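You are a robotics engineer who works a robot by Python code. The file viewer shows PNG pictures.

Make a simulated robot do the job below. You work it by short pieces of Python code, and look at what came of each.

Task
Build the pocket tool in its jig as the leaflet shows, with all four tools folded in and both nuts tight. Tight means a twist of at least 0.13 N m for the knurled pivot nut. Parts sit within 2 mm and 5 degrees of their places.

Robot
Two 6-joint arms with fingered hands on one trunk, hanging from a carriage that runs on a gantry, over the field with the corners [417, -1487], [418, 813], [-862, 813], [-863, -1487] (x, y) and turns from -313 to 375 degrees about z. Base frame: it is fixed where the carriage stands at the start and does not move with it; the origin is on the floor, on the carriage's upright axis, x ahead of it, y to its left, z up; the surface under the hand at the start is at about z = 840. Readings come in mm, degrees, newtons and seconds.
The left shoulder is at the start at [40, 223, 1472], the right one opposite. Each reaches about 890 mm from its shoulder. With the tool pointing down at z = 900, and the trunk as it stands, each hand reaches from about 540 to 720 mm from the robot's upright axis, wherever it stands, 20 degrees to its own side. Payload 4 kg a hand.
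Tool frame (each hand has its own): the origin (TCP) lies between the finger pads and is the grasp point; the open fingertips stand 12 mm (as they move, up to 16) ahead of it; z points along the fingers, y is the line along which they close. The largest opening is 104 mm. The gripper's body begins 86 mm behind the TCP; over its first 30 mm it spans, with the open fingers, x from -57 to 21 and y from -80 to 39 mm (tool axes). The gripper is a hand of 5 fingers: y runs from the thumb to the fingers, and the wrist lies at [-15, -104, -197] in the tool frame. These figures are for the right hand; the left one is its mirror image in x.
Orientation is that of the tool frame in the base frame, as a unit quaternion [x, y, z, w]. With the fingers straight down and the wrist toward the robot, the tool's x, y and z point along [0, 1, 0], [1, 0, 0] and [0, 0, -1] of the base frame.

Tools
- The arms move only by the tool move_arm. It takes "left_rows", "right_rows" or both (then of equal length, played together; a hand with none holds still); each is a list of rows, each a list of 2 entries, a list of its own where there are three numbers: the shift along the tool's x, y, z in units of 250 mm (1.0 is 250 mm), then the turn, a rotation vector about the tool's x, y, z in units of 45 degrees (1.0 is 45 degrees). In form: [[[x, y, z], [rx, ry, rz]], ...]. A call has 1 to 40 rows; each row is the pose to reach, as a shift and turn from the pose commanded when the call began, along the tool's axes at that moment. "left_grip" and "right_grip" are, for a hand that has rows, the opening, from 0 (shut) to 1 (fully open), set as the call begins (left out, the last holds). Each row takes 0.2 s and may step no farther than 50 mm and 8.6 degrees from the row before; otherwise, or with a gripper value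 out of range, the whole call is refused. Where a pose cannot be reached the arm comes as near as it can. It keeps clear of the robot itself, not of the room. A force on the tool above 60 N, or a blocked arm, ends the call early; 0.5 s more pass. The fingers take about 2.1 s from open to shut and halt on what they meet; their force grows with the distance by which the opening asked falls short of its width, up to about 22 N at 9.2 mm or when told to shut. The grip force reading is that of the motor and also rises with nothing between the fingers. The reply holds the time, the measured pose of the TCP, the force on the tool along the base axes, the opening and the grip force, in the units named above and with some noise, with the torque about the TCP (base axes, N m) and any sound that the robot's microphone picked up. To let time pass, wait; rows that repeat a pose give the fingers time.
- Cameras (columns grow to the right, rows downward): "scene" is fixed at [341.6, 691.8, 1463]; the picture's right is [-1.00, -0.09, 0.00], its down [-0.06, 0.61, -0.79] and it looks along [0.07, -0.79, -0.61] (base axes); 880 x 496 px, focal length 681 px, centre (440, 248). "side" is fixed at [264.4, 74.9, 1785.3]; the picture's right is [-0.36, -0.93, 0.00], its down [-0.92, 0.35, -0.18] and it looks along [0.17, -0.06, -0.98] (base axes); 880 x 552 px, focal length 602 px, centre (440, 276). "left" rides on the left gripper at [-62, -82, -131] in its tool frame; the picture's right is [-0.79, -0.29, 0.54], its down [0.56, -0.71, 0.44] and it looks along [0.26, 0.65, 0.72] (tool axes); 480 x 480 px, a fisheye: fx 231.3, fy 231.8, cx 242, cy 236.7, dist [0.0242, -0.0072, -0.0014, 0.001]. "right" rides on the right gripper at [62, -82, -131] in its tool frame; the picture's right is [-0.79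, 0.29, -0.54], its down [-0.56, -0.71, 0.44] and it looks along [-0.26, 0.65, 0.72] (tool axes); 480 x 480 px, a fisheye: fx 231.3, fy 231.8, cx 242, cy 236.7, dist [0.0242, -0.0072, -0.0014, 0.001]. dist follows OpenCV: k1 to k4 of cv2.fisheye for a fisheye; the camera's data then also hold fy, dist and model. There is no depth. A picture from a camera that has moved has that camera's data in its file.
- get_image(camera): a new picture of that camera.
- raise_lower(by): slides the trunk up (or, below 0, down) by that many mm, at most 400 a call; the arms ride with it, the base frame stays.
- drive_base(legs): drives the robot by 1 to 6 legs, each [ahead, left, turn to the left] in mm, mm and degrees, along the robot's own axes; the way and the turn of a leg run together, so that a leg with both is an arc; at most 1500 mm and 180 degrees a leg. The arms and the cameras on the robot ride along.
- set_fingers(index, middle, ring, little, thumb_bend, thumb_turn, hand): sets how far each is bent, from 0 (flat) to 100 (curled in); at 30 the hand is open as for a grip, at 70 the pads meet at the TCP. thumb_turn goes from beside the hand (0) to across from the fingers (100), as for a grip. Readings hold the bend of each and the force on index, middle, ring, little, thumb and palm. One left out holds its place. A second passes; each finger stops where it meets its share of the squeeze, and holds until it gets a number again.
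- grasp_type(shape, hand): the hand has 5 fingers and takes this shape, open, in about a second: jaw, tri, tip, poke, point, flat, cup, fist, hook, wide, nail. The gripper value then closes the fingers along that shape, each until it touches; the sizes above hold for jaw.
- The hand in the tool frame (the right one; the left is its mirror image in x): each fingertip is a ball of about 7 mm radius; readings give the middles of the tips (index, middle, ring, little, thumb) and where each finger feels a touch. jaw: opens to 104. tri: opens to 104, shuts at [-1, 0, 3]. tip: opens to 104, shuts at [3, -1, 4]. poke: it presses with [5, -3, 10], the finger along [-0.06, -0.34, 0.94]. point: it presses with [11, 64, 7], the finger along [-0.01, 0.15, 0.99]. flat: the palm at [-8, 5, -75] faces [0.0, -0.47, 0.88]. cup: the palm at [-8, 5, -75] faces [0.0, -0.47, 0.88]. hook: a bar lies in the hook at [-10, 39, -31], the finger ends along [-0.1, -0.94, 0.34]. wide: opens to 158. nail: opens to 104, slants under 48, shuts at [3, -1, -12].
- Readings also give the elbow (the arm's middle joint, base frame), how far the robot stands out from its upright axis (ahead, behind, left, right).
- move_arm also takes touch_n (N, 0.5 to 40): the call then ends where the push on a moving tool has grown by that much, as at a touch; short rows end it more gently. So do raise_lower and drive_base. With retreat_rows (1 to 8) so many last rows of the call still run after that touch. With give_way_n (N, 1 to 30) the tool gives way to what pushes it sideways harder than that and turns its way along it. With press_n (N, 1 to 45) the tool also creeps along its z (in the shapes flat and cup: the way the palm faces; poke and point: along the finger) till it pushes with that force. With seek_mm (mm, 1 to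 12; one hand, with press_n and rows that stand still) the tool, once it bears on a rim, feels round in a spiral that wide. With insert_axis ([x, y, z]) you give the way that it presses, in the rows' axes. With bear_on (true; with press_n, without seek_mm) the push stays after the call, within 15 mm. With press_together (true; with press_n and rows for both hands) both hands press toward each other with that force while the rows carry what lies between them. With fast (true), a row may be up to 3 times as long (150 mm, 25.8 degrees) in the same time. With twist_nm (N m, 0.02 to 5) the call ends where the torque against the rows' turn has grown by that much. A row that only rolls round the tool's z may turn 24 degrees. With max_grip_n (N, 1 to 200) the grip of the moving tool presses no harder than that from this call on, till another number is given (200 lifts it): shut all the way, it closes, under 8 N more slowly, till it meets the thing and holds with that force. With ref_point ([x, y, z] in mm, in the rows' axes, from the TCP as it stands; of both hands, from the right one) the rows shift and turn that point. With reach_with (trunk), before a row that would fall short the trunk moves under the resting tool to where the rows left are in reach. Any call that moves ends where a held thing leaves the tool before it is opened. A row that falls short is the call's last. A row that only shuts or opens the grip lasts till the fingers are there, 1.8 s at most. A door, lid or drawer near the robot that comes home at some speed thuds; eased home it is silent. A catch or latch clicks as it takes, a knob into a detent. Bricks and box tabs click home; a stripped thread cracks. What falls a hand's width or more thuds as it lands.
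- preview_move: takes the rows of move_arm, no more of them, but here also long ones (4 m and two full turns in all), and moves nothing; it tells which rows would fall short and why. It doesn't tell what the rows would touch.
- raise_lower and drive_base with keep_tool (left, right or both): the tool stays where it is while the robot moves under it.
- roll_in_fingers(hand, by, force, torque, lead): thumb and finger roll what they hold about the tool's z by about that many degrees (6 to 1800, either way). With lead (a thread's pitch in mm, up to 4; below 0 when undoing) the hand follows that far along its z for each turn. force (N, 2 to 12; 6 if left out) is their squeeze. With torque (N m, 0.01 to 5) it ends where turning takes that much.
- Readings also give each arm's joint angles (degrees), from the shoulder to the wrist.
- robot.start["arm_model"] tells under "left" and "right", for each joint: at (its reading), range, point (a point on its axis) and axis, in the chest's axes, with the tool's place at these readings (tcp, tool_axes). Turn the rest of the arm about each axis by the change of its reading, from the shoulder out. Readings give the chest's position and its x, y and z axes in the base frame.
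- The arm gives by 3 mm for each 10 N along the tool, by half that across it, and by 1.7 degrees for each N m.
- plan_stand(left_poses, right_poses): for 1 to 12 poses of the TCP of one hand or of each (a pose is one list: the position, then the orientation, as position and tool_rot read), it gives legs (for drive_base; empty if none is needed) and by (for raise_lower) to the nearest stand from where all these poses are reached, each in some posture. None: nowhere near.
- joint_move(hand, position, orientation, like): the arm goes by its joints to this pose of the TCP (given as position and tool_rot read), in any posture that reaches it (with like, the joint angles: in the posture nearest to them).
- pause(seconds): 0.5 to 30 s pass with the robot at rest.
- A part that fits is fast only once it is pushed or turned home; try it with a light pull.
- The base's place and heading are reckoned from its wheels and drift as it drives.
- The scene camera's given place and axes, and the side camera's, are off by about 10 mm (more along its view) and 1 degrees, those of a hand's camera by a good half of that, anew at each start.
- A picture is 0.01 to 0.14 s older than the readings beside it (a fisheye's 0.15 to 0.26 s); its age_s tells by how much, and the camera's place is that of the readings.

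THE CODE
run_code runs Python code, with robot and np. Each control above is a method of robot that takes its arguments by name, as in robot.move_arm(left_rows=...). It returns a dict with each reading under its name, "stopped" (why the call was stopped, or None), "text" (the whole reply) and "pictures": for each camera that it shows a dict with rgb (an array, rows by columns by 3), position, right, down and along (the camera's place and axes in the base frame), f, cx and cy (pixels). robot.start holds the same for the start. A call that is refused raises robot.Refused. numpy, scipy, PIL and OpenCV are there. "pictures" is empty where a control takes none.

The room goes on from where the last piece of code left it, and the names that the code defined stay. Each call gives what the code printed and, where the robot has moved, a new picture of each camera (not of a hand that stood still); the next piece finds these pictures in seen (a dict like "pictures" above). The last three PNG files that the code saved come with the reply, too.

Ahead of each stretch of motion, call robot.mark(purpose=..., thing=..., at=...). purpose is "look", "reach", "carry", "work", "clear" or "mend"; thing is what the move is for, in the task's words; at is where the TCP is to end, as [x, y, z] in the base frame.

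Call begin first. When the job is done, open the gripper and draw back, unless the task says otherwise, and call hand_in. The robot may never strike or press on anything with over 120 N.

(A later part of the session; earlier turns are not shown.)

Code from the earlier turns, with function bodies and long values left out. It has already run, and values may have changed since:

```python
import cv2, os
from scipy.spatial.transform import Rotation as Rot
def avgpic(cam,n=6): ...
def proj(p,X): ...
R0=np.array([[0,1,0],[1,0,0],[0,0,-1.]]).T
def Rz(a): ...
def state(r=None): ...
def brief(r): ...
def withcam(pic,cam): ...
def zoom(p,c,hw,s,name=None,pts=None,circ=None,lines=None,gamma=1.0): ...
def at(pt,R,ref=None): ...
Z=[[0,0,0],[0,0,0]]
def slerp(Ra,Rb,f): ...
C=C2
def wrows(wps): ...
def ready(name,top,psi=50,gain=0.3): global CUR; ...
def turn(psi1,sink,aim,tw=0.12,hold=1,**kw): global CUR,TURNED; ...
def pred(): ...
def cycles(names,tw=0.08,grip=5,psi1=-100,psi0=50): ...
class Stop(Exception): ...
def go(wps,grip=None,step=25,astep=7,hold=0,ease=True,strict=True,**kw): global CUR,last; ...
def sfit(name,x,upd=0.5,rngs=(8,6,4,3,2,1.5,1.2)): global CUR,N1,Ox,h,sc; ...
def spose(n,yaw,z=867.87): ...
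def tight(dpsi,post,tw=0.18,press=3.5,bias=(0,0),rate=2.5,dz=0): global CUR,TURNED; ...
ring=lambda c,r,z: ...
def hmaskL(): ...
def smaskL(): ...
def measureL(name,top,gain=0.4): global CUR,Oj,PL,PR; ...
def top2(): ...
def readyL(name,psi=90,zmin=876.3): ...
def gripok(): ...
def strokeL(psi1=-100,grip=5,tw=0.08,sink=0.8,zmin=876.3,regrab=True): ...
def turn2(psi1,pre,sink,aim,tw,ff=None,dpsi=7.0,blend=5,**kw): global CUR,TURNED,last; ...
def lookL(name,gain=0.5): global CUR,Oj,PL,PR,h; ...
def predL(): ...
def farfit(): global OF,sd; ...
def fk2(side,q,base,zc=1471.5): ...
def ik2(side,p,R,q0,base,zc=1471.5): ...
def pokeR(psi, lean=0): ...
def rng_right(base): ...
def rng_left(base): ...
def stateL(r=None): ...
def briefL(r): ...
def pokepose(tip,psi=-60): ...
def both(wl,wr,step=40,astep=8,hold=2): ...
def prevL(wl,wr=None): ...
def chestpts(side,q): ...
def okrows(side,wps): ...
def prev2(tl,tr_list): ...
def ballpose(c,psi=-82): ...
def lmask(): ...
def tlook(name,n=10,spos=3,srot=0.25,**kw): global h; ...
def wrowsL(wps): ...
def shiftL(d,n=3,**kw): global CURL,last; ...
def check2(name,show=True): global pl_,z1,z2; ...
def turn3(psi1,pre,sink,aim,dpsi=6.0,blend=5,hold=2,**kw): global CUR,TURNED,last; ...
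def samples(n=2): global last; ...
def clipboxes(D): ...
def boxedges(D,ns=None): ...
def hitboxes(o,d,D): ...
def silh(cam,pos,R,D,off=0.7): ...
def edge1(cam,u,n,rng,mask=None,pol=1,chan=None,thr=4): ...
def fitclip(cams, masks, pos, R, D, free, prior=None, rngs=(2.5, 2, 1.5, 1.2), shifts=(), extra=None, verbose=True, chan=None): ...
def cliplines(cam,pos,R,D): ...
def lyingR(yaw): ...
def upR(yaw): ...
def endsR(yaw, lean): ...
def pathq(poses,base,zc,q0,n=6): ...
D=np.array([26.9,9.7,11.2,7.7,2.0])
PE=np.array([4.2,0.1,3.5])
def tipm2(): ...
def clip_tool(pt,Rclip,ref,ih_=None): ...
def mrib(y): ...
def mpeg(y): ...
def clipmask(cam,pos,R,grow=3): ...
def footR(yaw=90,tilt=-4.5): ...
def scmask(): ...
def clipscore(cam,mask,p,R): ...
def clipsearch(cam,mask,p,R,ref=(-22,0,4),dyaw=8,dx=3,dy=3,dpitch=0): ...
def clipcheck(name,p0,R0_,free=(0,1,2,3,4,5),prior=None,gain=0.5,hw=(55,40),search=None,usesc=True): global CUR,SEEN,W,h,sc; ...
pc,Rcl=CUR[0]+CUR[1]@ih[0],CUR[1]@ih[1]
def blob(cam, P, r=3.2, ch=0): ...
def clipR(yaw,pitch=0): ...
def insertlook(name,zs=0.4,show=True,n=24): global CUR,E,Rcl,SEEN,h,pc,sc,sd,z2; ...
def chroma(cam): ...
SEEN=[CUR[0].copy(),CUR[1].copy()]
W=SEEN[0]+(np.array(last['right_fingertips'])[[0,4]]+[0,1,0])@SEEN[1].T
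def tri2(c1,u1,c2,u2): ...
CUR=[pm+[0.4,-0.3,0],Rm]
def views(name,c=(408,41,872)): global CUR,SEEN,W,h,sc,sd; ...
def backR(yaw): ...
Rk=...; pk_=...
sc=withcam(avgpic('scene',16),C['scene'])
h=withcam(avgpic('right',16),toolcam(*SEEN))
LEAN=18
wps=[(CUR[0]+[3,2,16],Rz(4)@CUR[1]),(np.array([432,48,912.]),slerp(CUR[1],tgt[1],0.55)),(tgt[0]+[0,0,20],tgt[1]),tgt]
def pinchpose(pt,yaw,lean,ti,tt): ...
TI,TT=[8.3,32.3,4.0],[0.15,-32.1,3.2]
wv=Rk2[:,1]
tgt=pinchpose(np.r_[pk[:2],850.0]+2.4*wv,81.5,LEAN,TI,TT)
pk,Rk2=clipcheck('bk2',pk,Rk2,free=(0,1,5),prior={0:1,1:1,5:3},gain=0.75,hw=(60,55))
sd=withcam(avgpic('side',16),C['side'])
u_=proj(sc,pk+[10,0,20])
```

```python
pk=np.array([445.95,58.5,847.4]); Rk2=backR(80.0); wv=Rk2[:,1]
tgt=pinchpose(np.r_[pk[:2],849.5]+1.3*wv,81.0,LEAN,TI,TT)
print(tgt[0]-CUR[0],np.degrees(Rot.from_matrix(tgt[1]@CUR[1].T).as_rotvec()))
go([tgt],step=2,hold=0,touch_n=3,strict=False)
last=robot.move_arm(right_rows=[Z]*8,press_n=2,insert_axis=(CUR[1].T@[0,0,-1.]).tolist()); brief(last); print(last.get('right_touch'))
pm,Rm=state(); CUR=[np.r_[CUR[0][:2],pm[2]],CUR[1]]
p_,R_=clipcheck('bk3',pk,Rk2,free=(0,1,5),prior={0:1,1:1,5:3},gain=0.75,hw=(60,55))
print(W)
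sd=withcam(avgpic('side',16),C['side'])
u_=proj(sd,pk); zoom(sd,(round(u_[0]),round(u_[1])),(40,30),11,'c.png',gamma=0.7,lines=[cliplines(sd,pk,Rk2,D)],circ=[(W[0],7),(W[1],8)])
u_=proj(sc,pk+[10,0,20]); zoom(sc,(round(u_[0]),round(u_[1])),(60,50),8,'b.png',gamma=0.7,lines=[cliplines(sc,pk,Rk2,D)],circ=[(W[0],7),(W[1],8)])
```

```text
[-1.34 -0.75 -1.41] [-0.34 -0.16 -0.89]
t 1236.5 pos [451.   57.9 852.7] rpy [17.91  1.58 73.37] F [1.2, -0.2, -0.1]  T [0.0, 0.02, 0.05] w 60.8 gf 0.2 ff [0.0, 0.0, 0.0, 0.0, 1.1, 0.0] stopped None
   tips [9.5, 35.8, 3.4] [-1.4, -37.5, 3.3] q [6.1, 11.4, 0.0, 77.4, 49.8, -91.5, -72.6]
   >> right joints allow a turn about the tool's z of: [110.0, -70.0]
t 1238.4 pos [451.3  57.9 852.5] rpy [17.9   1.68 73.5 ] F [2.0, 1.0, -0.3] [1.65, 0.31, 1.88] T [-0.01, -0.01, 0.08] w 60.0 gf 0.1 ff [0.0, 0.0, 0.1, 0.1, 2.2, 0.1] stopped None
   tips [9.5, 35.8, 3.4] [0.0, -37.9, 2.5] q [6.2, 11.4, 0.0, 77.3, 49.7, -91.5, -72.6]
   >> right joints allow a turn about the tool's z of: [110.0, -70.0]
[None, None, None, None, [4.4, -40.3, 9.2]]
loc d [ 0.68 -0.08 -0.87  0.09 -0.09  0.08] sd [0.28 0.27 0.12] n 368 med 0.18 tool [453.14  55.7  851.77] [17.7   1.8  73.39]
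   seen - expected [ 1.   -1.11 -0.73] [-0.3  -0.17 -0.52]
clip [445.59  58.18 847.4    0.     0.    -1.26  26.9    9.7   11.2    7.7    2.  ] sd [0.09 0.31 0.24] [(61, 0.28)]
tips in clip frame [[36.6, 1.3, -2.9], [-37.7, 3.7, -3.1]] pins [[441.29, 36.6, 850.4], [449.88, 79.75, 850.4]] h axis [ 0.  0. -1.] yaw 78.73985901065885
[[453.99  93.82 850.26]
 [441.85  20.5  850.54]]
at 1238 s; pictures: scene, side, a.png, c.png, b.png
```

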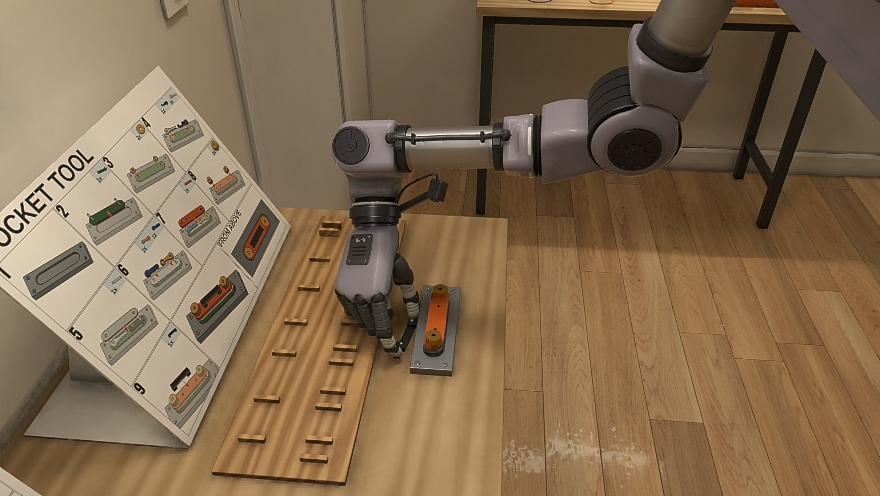

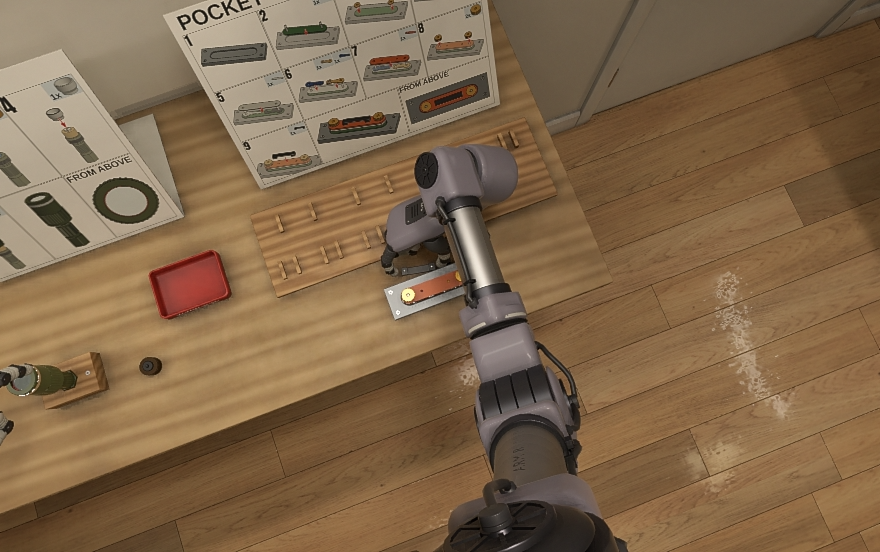

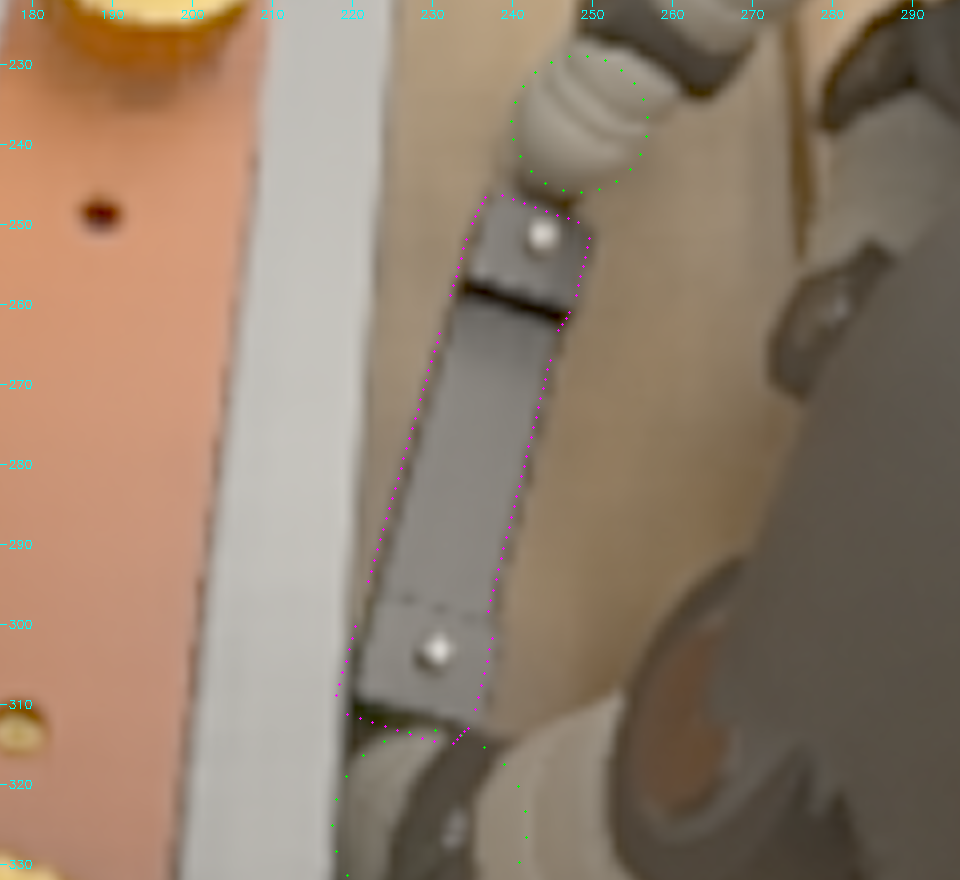

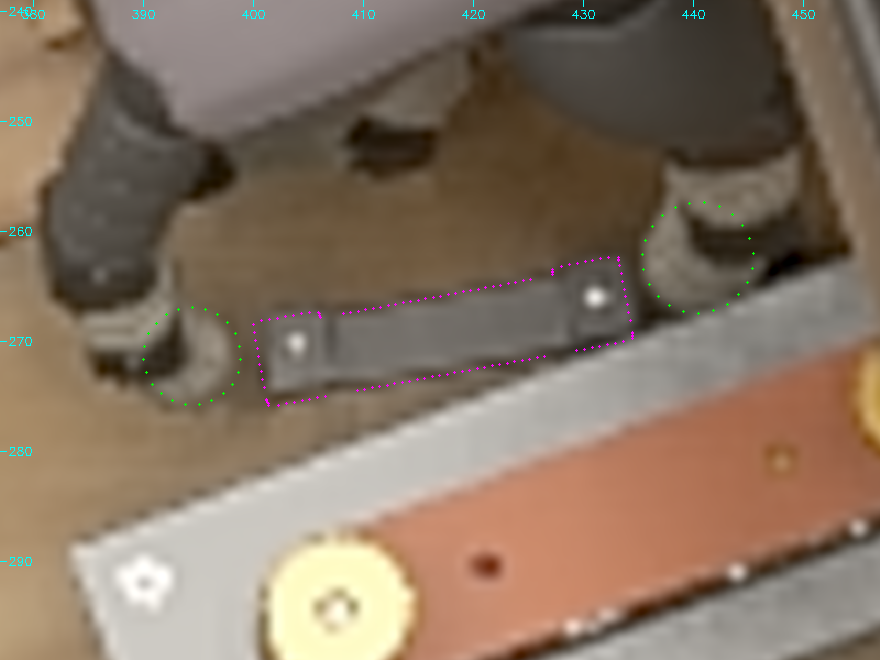

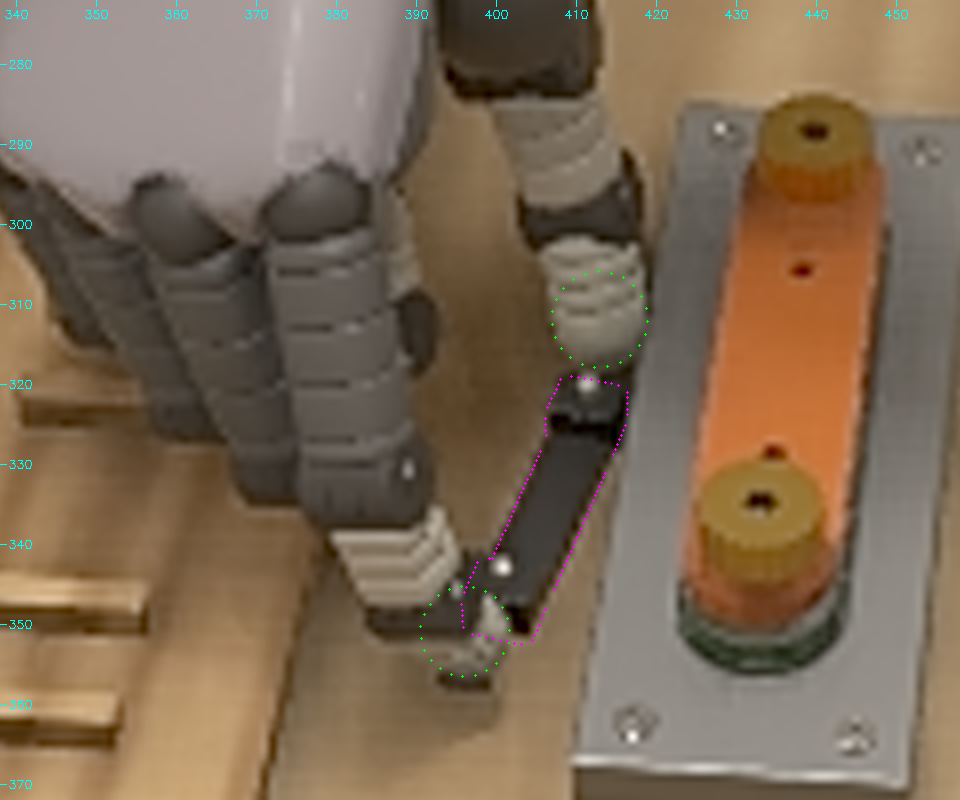

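```python
d=np.array([1.3,1.3,0.0])
Rn=Rz(0.6)@CUR[1]
mid=CUR[0]+CUR[1]@PE
go([(mid+d-Rn@PE,Rn)],step=2,hold=0,strict=False)
last=robot.move_arm(right_rows=[Z]*8,press_n=2,insert_axis=(CUR[1].T@[0,0,-1.]).tolist()); brief(last); print(last.get('right_touch'))
pm,Rm=state(); CUR=[np.r_[CUR[0][:2],pm[2]-0.5],CUR[1]]
def bkview(name):
    global sd
    p_,R_=clipcheck(name,pk,Rk2,free=(0,1,5),prior={0:1,1:1,5:3},gain=0.75,hw=(60,55))
    print(W,(W-pk)@Rk2)
    sd=withcam(avgpic('side',16),C['side'])
    u_=proj(sd,pk); zoom(sd,(round(u_[0]),round(u_[1])),(40,30),11,'c.png',gamma=0.7,lines=[cliplines(sd,pk,Rk2,D)],circ=[(W[0],7),(W[1],8)])
    u_=proj(sc,pk+[10,0,20]); zoom(sc,(round(u_[0]),round(u_[1])),(60,50),8,'b.png',gamma=0.7,lines=[cliplines(sc,pk,Rk2,D)],circ=[(W[0],7),(W[1],8)])
    for t in last.get('right_touch') or []:
        if t: print('touch world',SEEN[0]+SEEN[1]@(np.array(t)+[0,1,0]))
    return p_,R_
p_,R_=bkview('bk4')
```

```text
t 1238.8 pos [452.2  58.2 851.7] rpy [17.91  1.57 74.18] F [1.3, -0.4, 0.3]  T [0.0, 0.03, 0.05] w 59.8 gf 0.1 ff [0.1, 0.0, 0.0, 0.0, 1.2, 0.1] stopped None
   tips [9.5, 35.8, 3.4] [0.1, -39.4, 3.2] q [6.4, 11.2, 0.0, 77.1, 49.4, -91.9, -73.1]
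   >> right joints allow a turn about the tool's z of: [110.0, -70.0]
t 1240.9 pos [452.7  59.6 851. ] rpy [17.89  1.7  74.09] F [0.9, -1.0, 0.4] [0.94, -0.43, 1.72] T [-0.04, 0.04, -0.03] w 59.5 gf 0.0 ff [0.0, 0.0, 0.0, 0.1, 0.9, 0.0] stopped None
   tips [9.5, 35.8, 3.4] [0.1, -36.7, 2.7] q [6.5, 11.1, 0.0, 77.0, 49.3, -91.8, -73.1]
   >> right joints allow a turn about the tool's z of: [110.0, -70.0]
[None, None, None, None, [-0.2, -40.4, 9.3]]
loc d [-0.73  0.5  -0.97  0.08 -0.02 -0.09] sd [0.27 0.27 0.12] n 363 med 0.19 tool [453.16  57.41 851.35] [17.93  1.89 73.88]
   seen - expected [-1.05  0.08  0.85] [-0.1   0.2  -0.24]
clip [445.53  58.21 847.4    0.     0.    -1.41  26.9    9.7   11.2    7.7    2.  ] sd [0.08 0.26 0.24] [(62, 0.3)]
tips in clip frame [[38.2, 0.6, -2.4], [-34.8, 3.8, -2.6]] pins [[441.18, 36.64, 850.4], [449.88, 79.77, 850.4]] h axis [ 0.  0. -1.] yaw 78.58786985683014
[[453.68  95.53 849.83]
 [442.34  23.31 849.99]] [[ 37.81   1.18  -2.43]
 [-35.29   2.56  -2.59]]
touch world [439.58  20.04 843.74]
at 1241 s; pictures: scene, side, a.png, c.png, b.png
```

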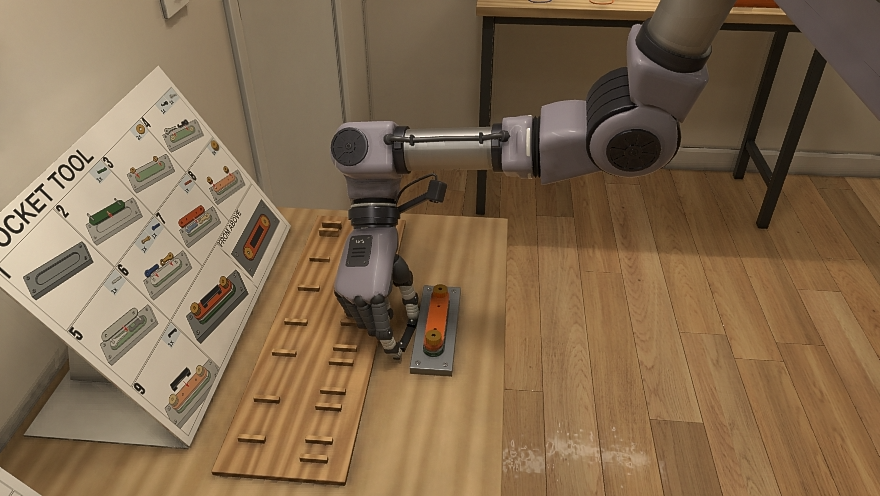

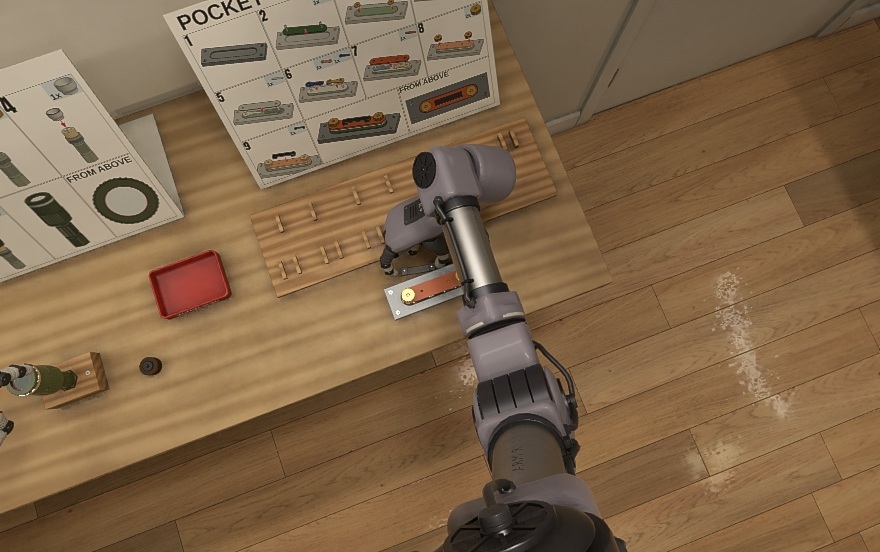

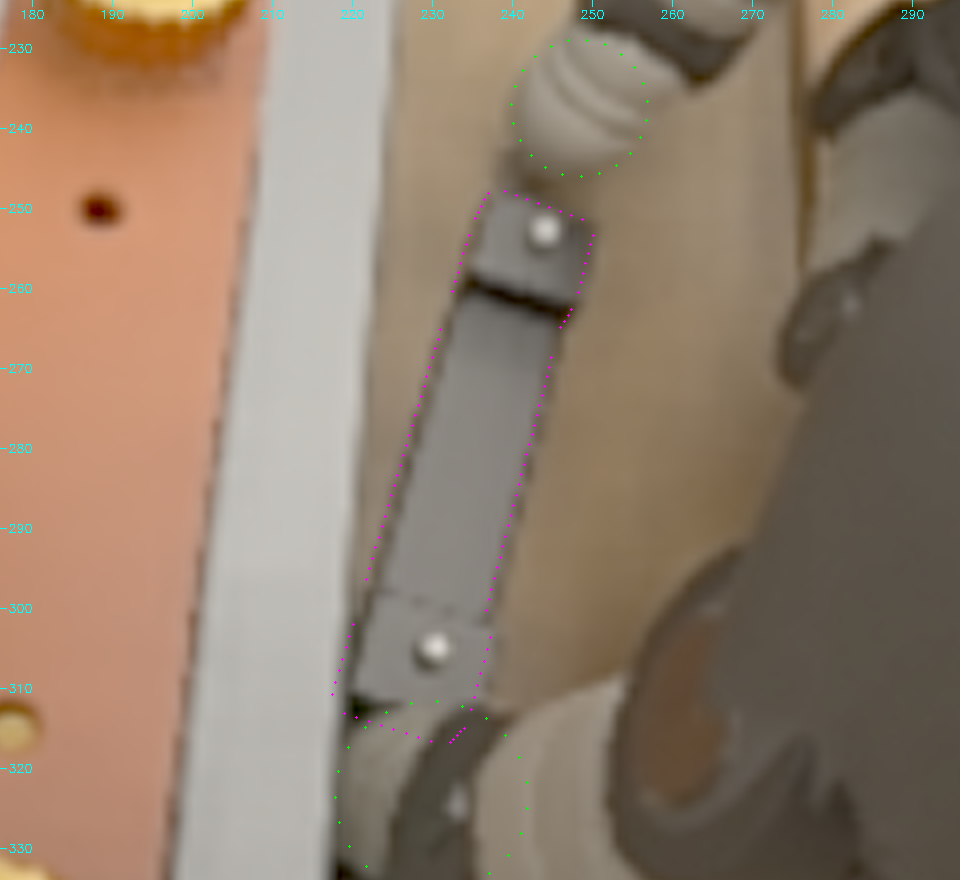

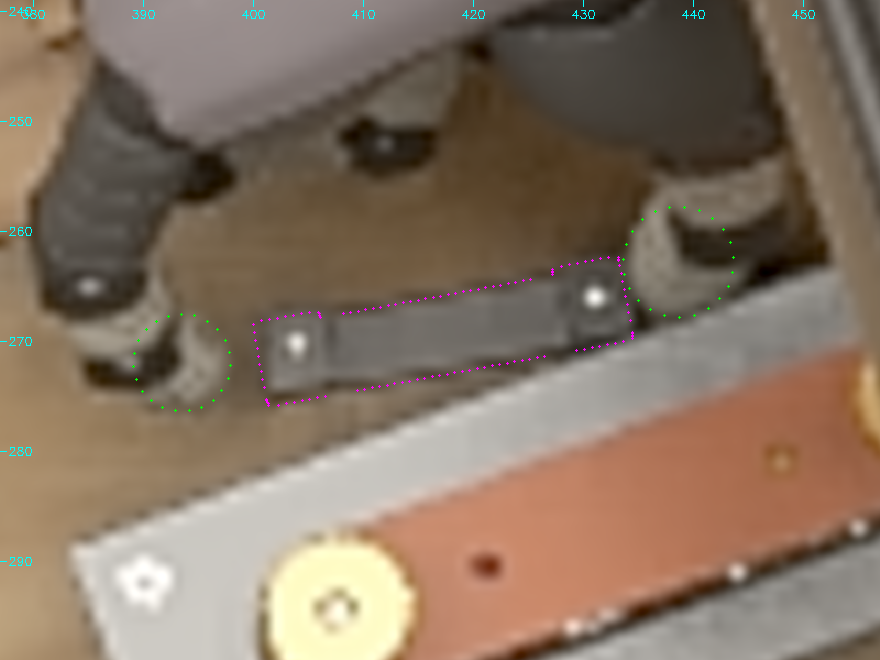

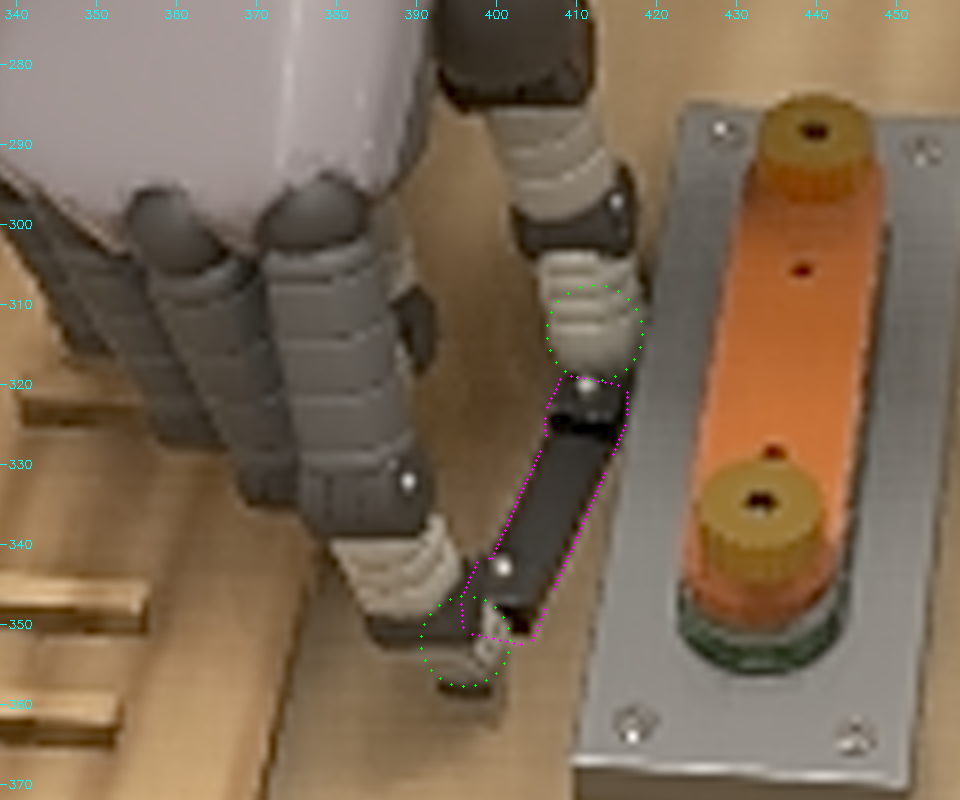

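```python
last=robot.move_arm(right_rows=[Z]*8,right_grip=0.3,max_grip_n=4,press_n=2,insert_axis=(CUR[1].T@[0,0,-1.]).tolist()); brief(last); print(last.get('right_touch'))
p_,R_=bkview('bk5')
```

```text
t 1243.1 pos [452.8  59.1 851.3] rpy [17.99  1.75 73.87] F [-1.0, 0.5, 1.3] [-0.33, 0.35, 2.14] T [-0.05, 0.02, 0.0] w 49.5 gf 4.3 ff [4.5, 0.0, 0.1, 0.0, 5.7, 0.0] stopped None
   tips [7.3, 30.1, 4.0] [0.2, -34.0, 2.7] q [6.5, 11.1, 0.0, 77.0, 49.3, -91.8, -73.0]
   >> right joints allow a turn about the tool's z of: [110.0, -70.0]
[[6.9, 23.9, 5.0], None, None, None, [-0.6, -30.7, 5.7]]
loc d [-0.85  0.2  -0.89  0.07 -0.08 -0.05] sd [0.27 0.27 0.12] n 367 med 0.19 tool [453.3   57.15 851.71] [17.86  1.91 73.84]
   seen - expected [-0.12 -0.24  0.57] [-0.07 -0.01 -0.11]
clip [445.75  57.97 847.4    0.     0.    -0.83  26.9    9.7   11.2    7.7    2.  ] sd [0.14 0.58 0.25] [(60, 0.26)]
tips in clip frame [[32.3, 2.3, -1.7], [-32.2, 3.5, -2.9]] pins [[441.62, 36.36, 850.4], [449.88, 79.58, 850.4]] h axis [ 0.  0. -1.] yaw 79.17408138041428
[[454.09  89.23 849.11]
 [443.12  25.67 850.31]] [[ 31.68   2.68  -1.71]
 [-32.82   2.91  -2.91]]
touch world [452.42  83.22 848.24]
touch world [443.85  28.79 847.1 ]
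at 1243 s; pictures: scene, right, side, a.png, c.png, b.png
```

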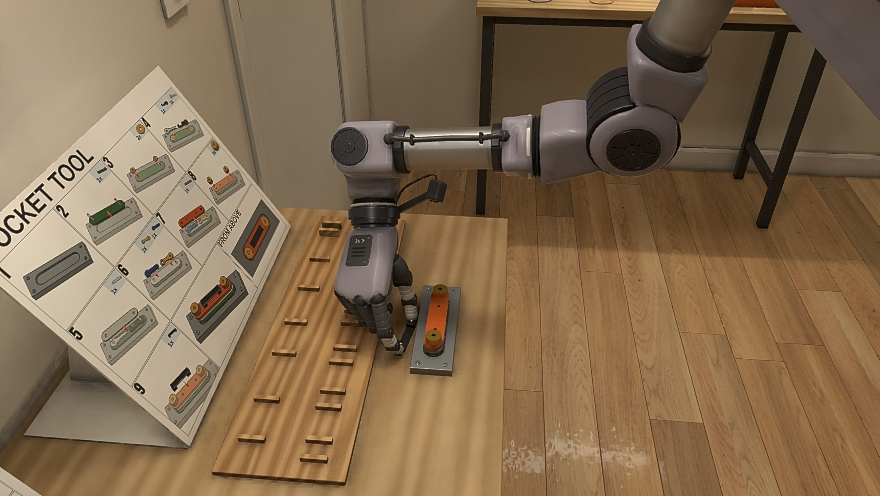

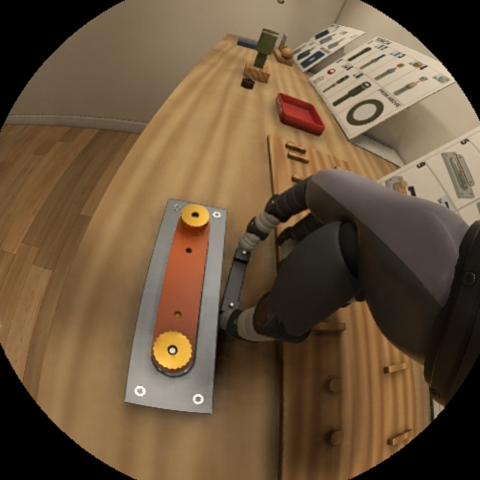

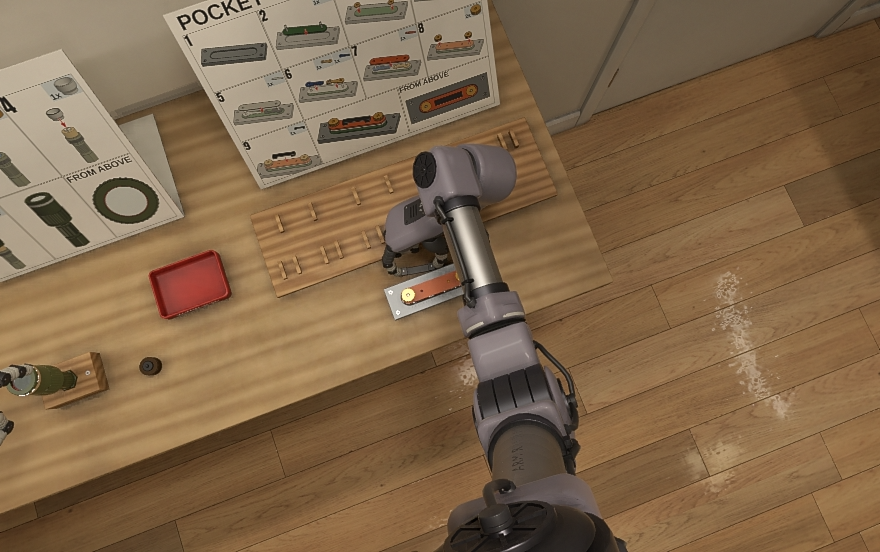

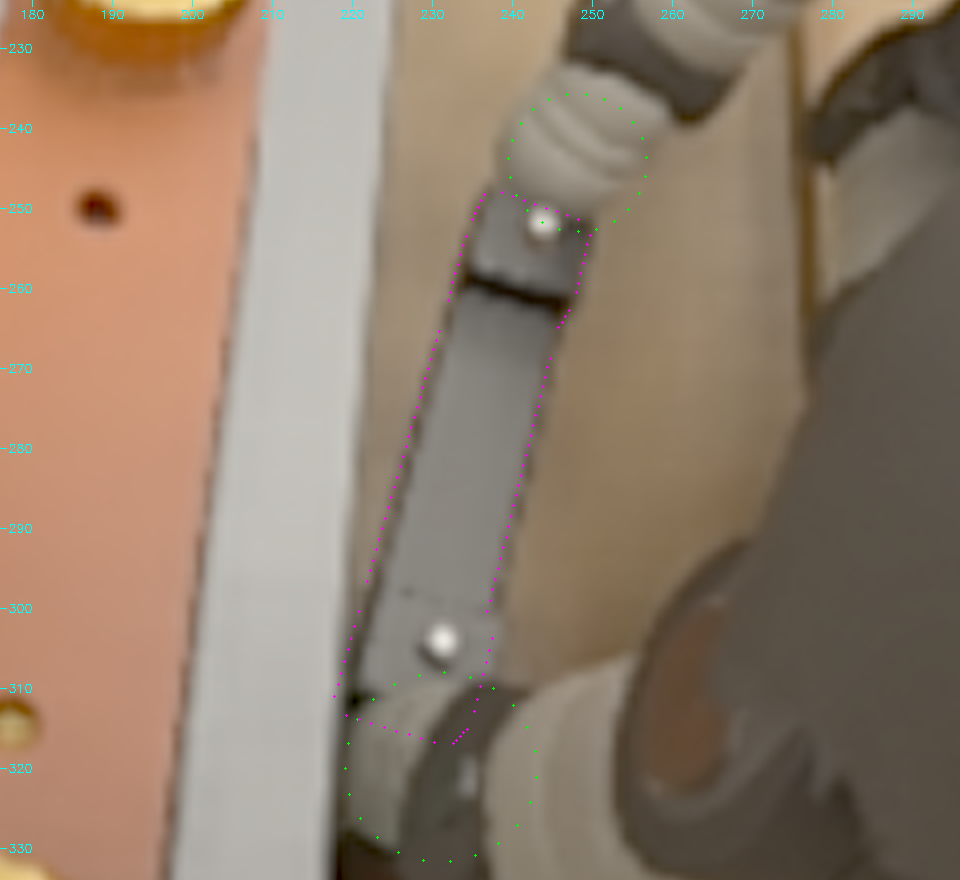

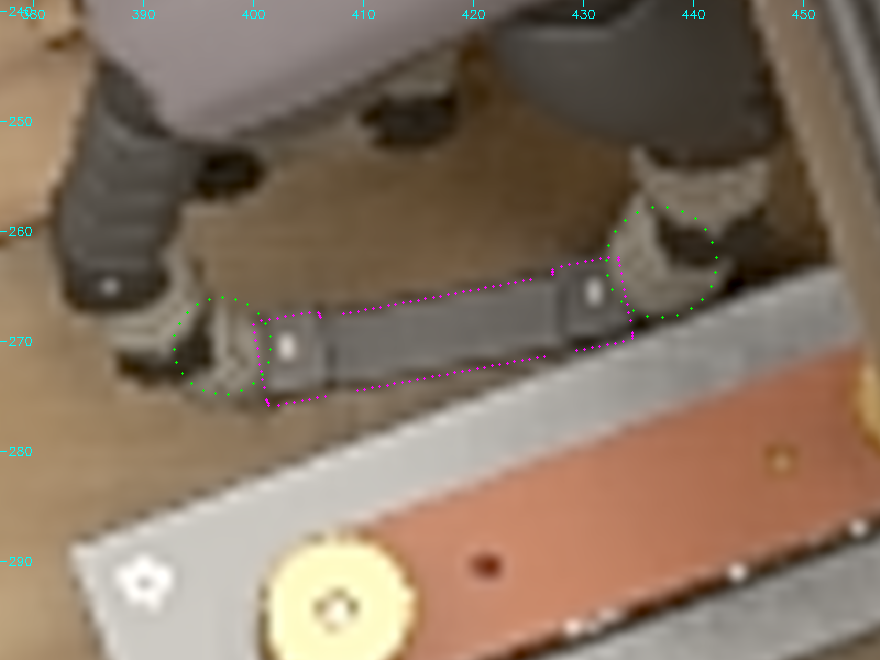

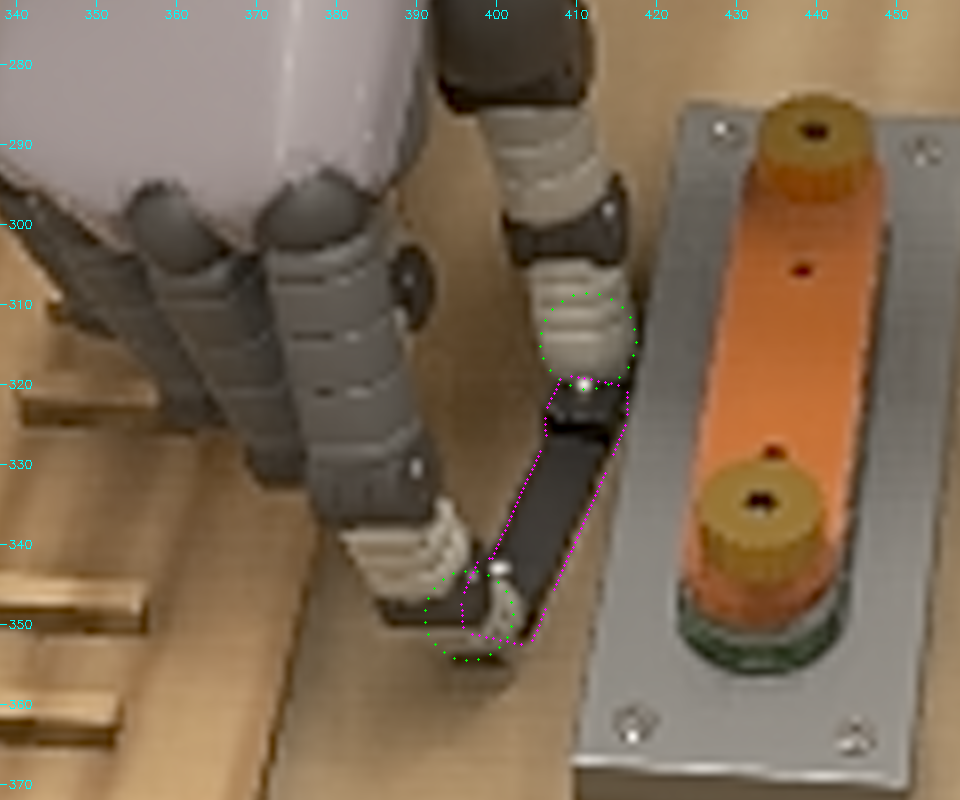

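```python
pk=np.array([446.15,58.9,847.4]); Rk2=backR(80.3)
ih=(SEEN[1].T@(pk-SEEN[0]),SEEN[1].T@Rk2)
robot.mark(purpose='carry',thing='clip',at=np.round(CUR[0]+[8,-4,6]).tolist())
go([(CUR[0]+[1,0,3],CUR[1]),(CUR[0]+[8,-4,6],CUR[1])],step=3,hold=3,strict=False); print(last.get('right_touch'))
def held(name,free=(0,1,2,3,4,5),prior=None,**kw):
    global sd,pc,Rcl
    pc,Rcl=CUR[0]+CUR[1]@ih[0],CUR[1]@ih[1]
    p_,R_=clipcheck(name,pc,Rcl,free=free,prior=prior or {0:1.5,1:1.5,2:1.0,3:2,4:10,5:3},gain=0.75,hw=(60,55),**kw)
    sd=withcam(avgpic('side',16),C['side'])
    u_=proj(sd,p_); zoom(sd,(round(u_[0]),round(u_[1])),(40,30),11,'c.png',gamma=0.7,lines=[cliplines(sd,p_,R_,D)],circ=[(W[0],7),(W[1],8)])
    return p_,R_
p_,R_=held('bk6')
```

```text
t 1245.2 pos [461.7  55.3 856.4] rpy [18.01  1.62 73.96] F [0.8, 0.9, 2.1] [0.51, 0.42, 1.52] T [0.0, 0.03, -0.07] w 37.7 gf 3.2 ff [4.0, 0.0, 0.0, 0.0, 3.3, 0.1] stopped None
   tips [7.9, 22.3, 4.8] [0.2, -27.9, 4.0] q [7.7, 11.6, 0.0, 76.5, 49.8, -92.5, -72.7]
   >> right joints allow a turn about the tool's z of: [110.0, -60.0]
[[6.3, 21.2, 9.7], None, None, None, [-1.1, -27.8, 9.6]]
loc d [ 1.44 -0.92 -0.35  0.08  0.01 -0.11] sd [0.26 0.27 0.12] n 416 med 0.18 tool [462.17  53.57 858.17] [17.91  1.86 73.88]
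   seen - expected [0.84 0.36 0.6 ] [0.05 0.04 0.01]
clip [452.48  53.22 854.52  -0.55   5.88  -2.63  26.9    9.7   11.2    7.7    2.  ] sd [0.7  0.97 0.88 1.84 4.64 0.35] [(68, 0.26)]
tips in clip frame [[26.1, 1.8, -1.7], [-24.5, 6.1, -0.7]] pins [[448.13, 31.75, 858.13], [457.45, 74.74, 856.87]] h axis [-0.1  -0.01 -0.99] yaw 77.77361748740796
at 1245 s; pictures: scene, right, side, a.png, b.png, c.png
```

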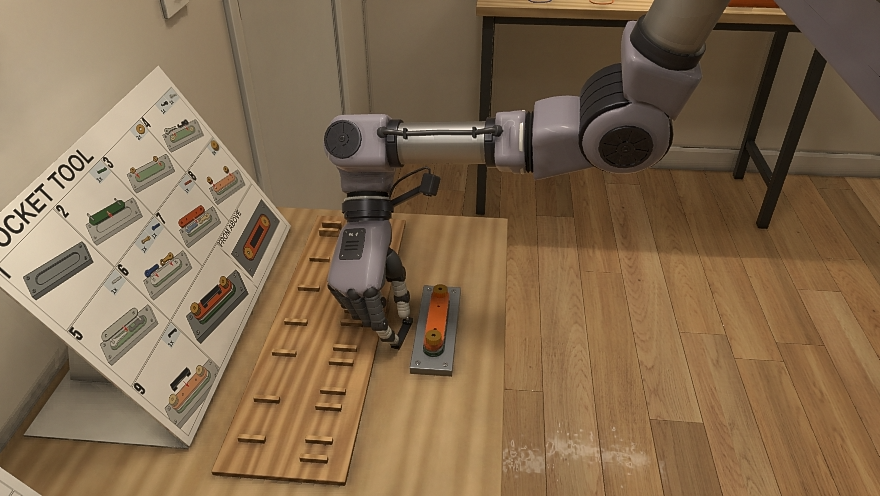

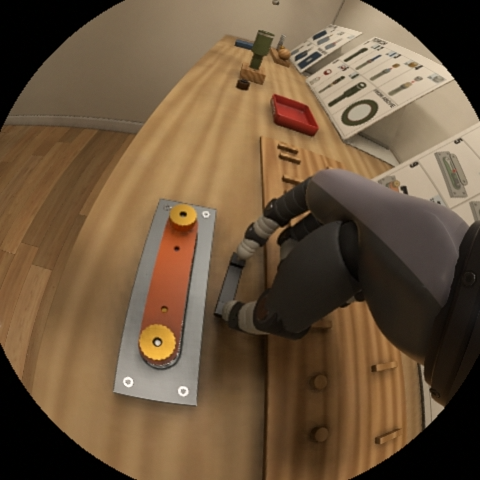

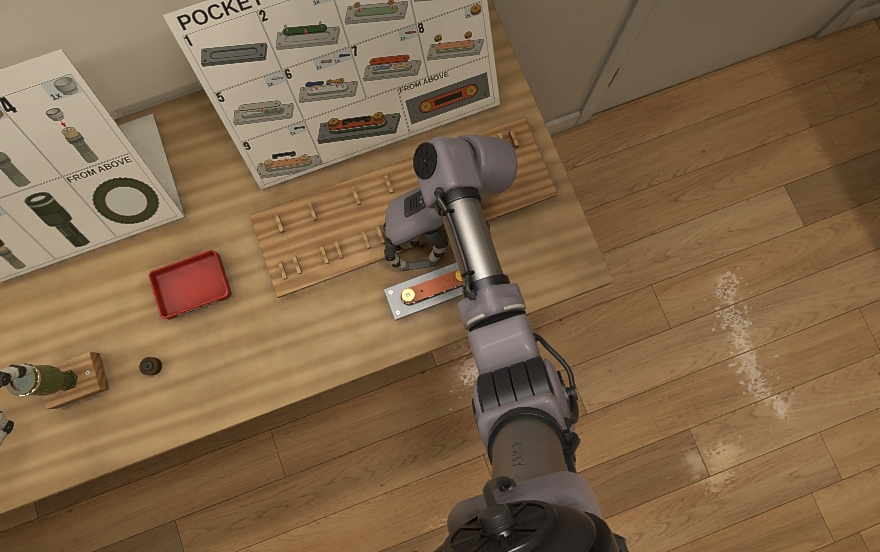

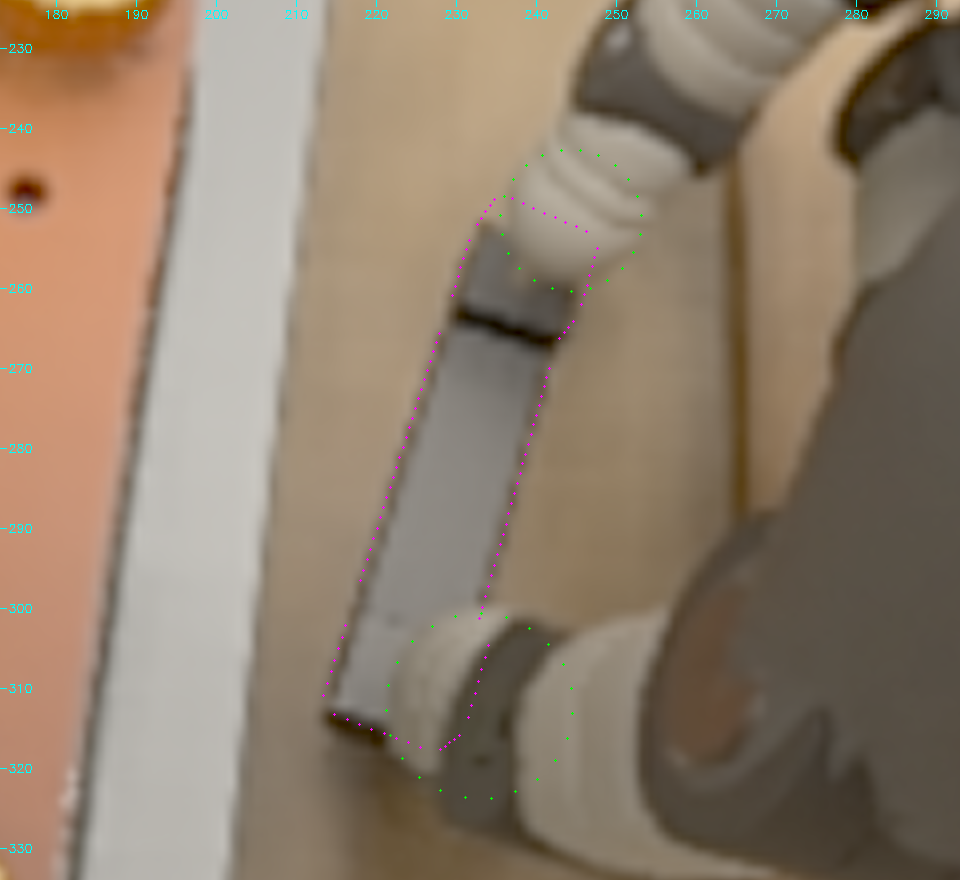

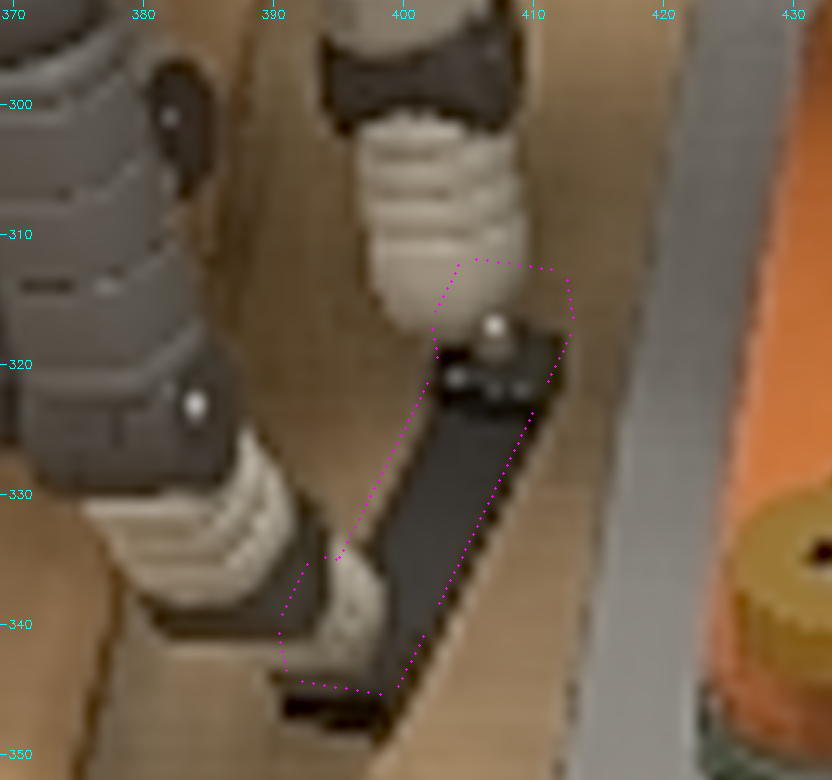

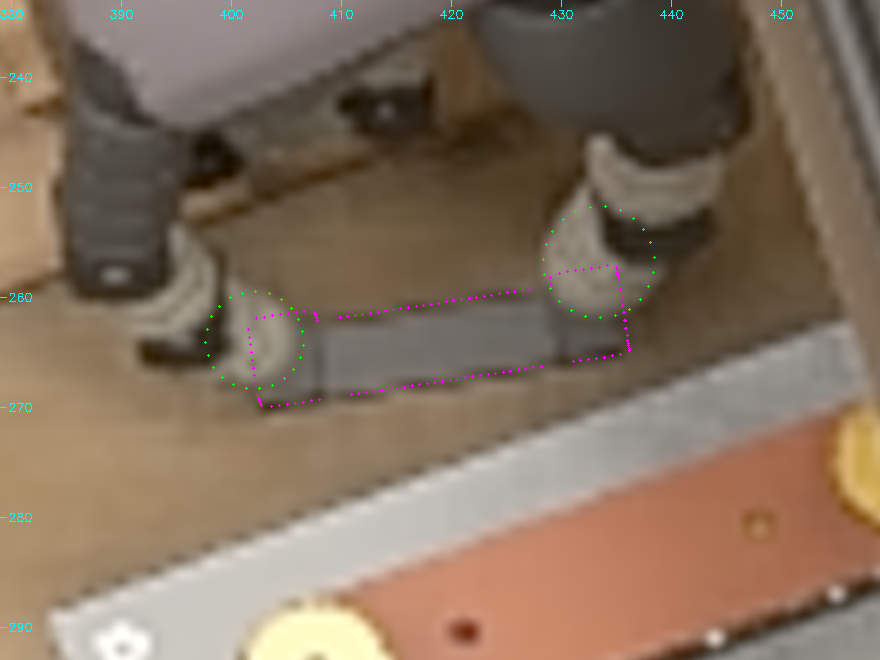

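```python
m_sc=scmask(); 
def sdmask():
    m=np.zeros(sd['rgb'].shape[:2],np.uint8)
    for w_ in W: 
        u_=proj(sd,w_); cv2.circle(m,(int(round(u_[0])),int(round(u_[1]))),6,1,-1)
    return m>0
p_,R_,_=fitclip([h,sc,sd],[tipm2(),m_sc,sdmask()],np.array([452.5,54,848.4]),backR(78.5),D,[0,1,2,3,4,5],prior={0:3,1:3,2:2,3:3,4:10,5:5})
print(p_,R_[:,2],np.degrees(np.arctan2(R_[1,0],R_[0,0])),(W-p_)@R_)
u_=proj(h,p_); zoom(h,(round(u_[0]),round(u_[1])),(45,50),8,'a.png',gamma=0.5,lines=[cliplines(h,p_,R_,D)])
u_=proj(sc,p_); zoom(sc,(round(u_[0]),round(u_[1])),(26,26),15,'b.png',gamma=0.6,lines=[cliplines(sc,p_,R_,D)])
u_=proj(sd,p_); zoom(sd,(round(u_[0]),round(u_[1])),(30,20),14,'c.png',gamma=0.7,lines=[cliplines(sd,p_,R_,D)])
```

```text
clip [452.72  53.75 848.47  -0.13   3.34  -0.47  26.9    9.7   11.2    7.7    2.  ] sd [0.19 0.16 0.24 0.82 1.69 0.19] [(64, 0.22), (79, 0.13), (67, 0.4)]
[452.72  53.75 848.47] [-0.06 -0.   -1.  ] 78.04900125738061 [[ 25.49   1.59  -7.27]
 [-25.16   5.52  -6.81]]
at 1245 s; pictures: a.png, b.png, c.png
```

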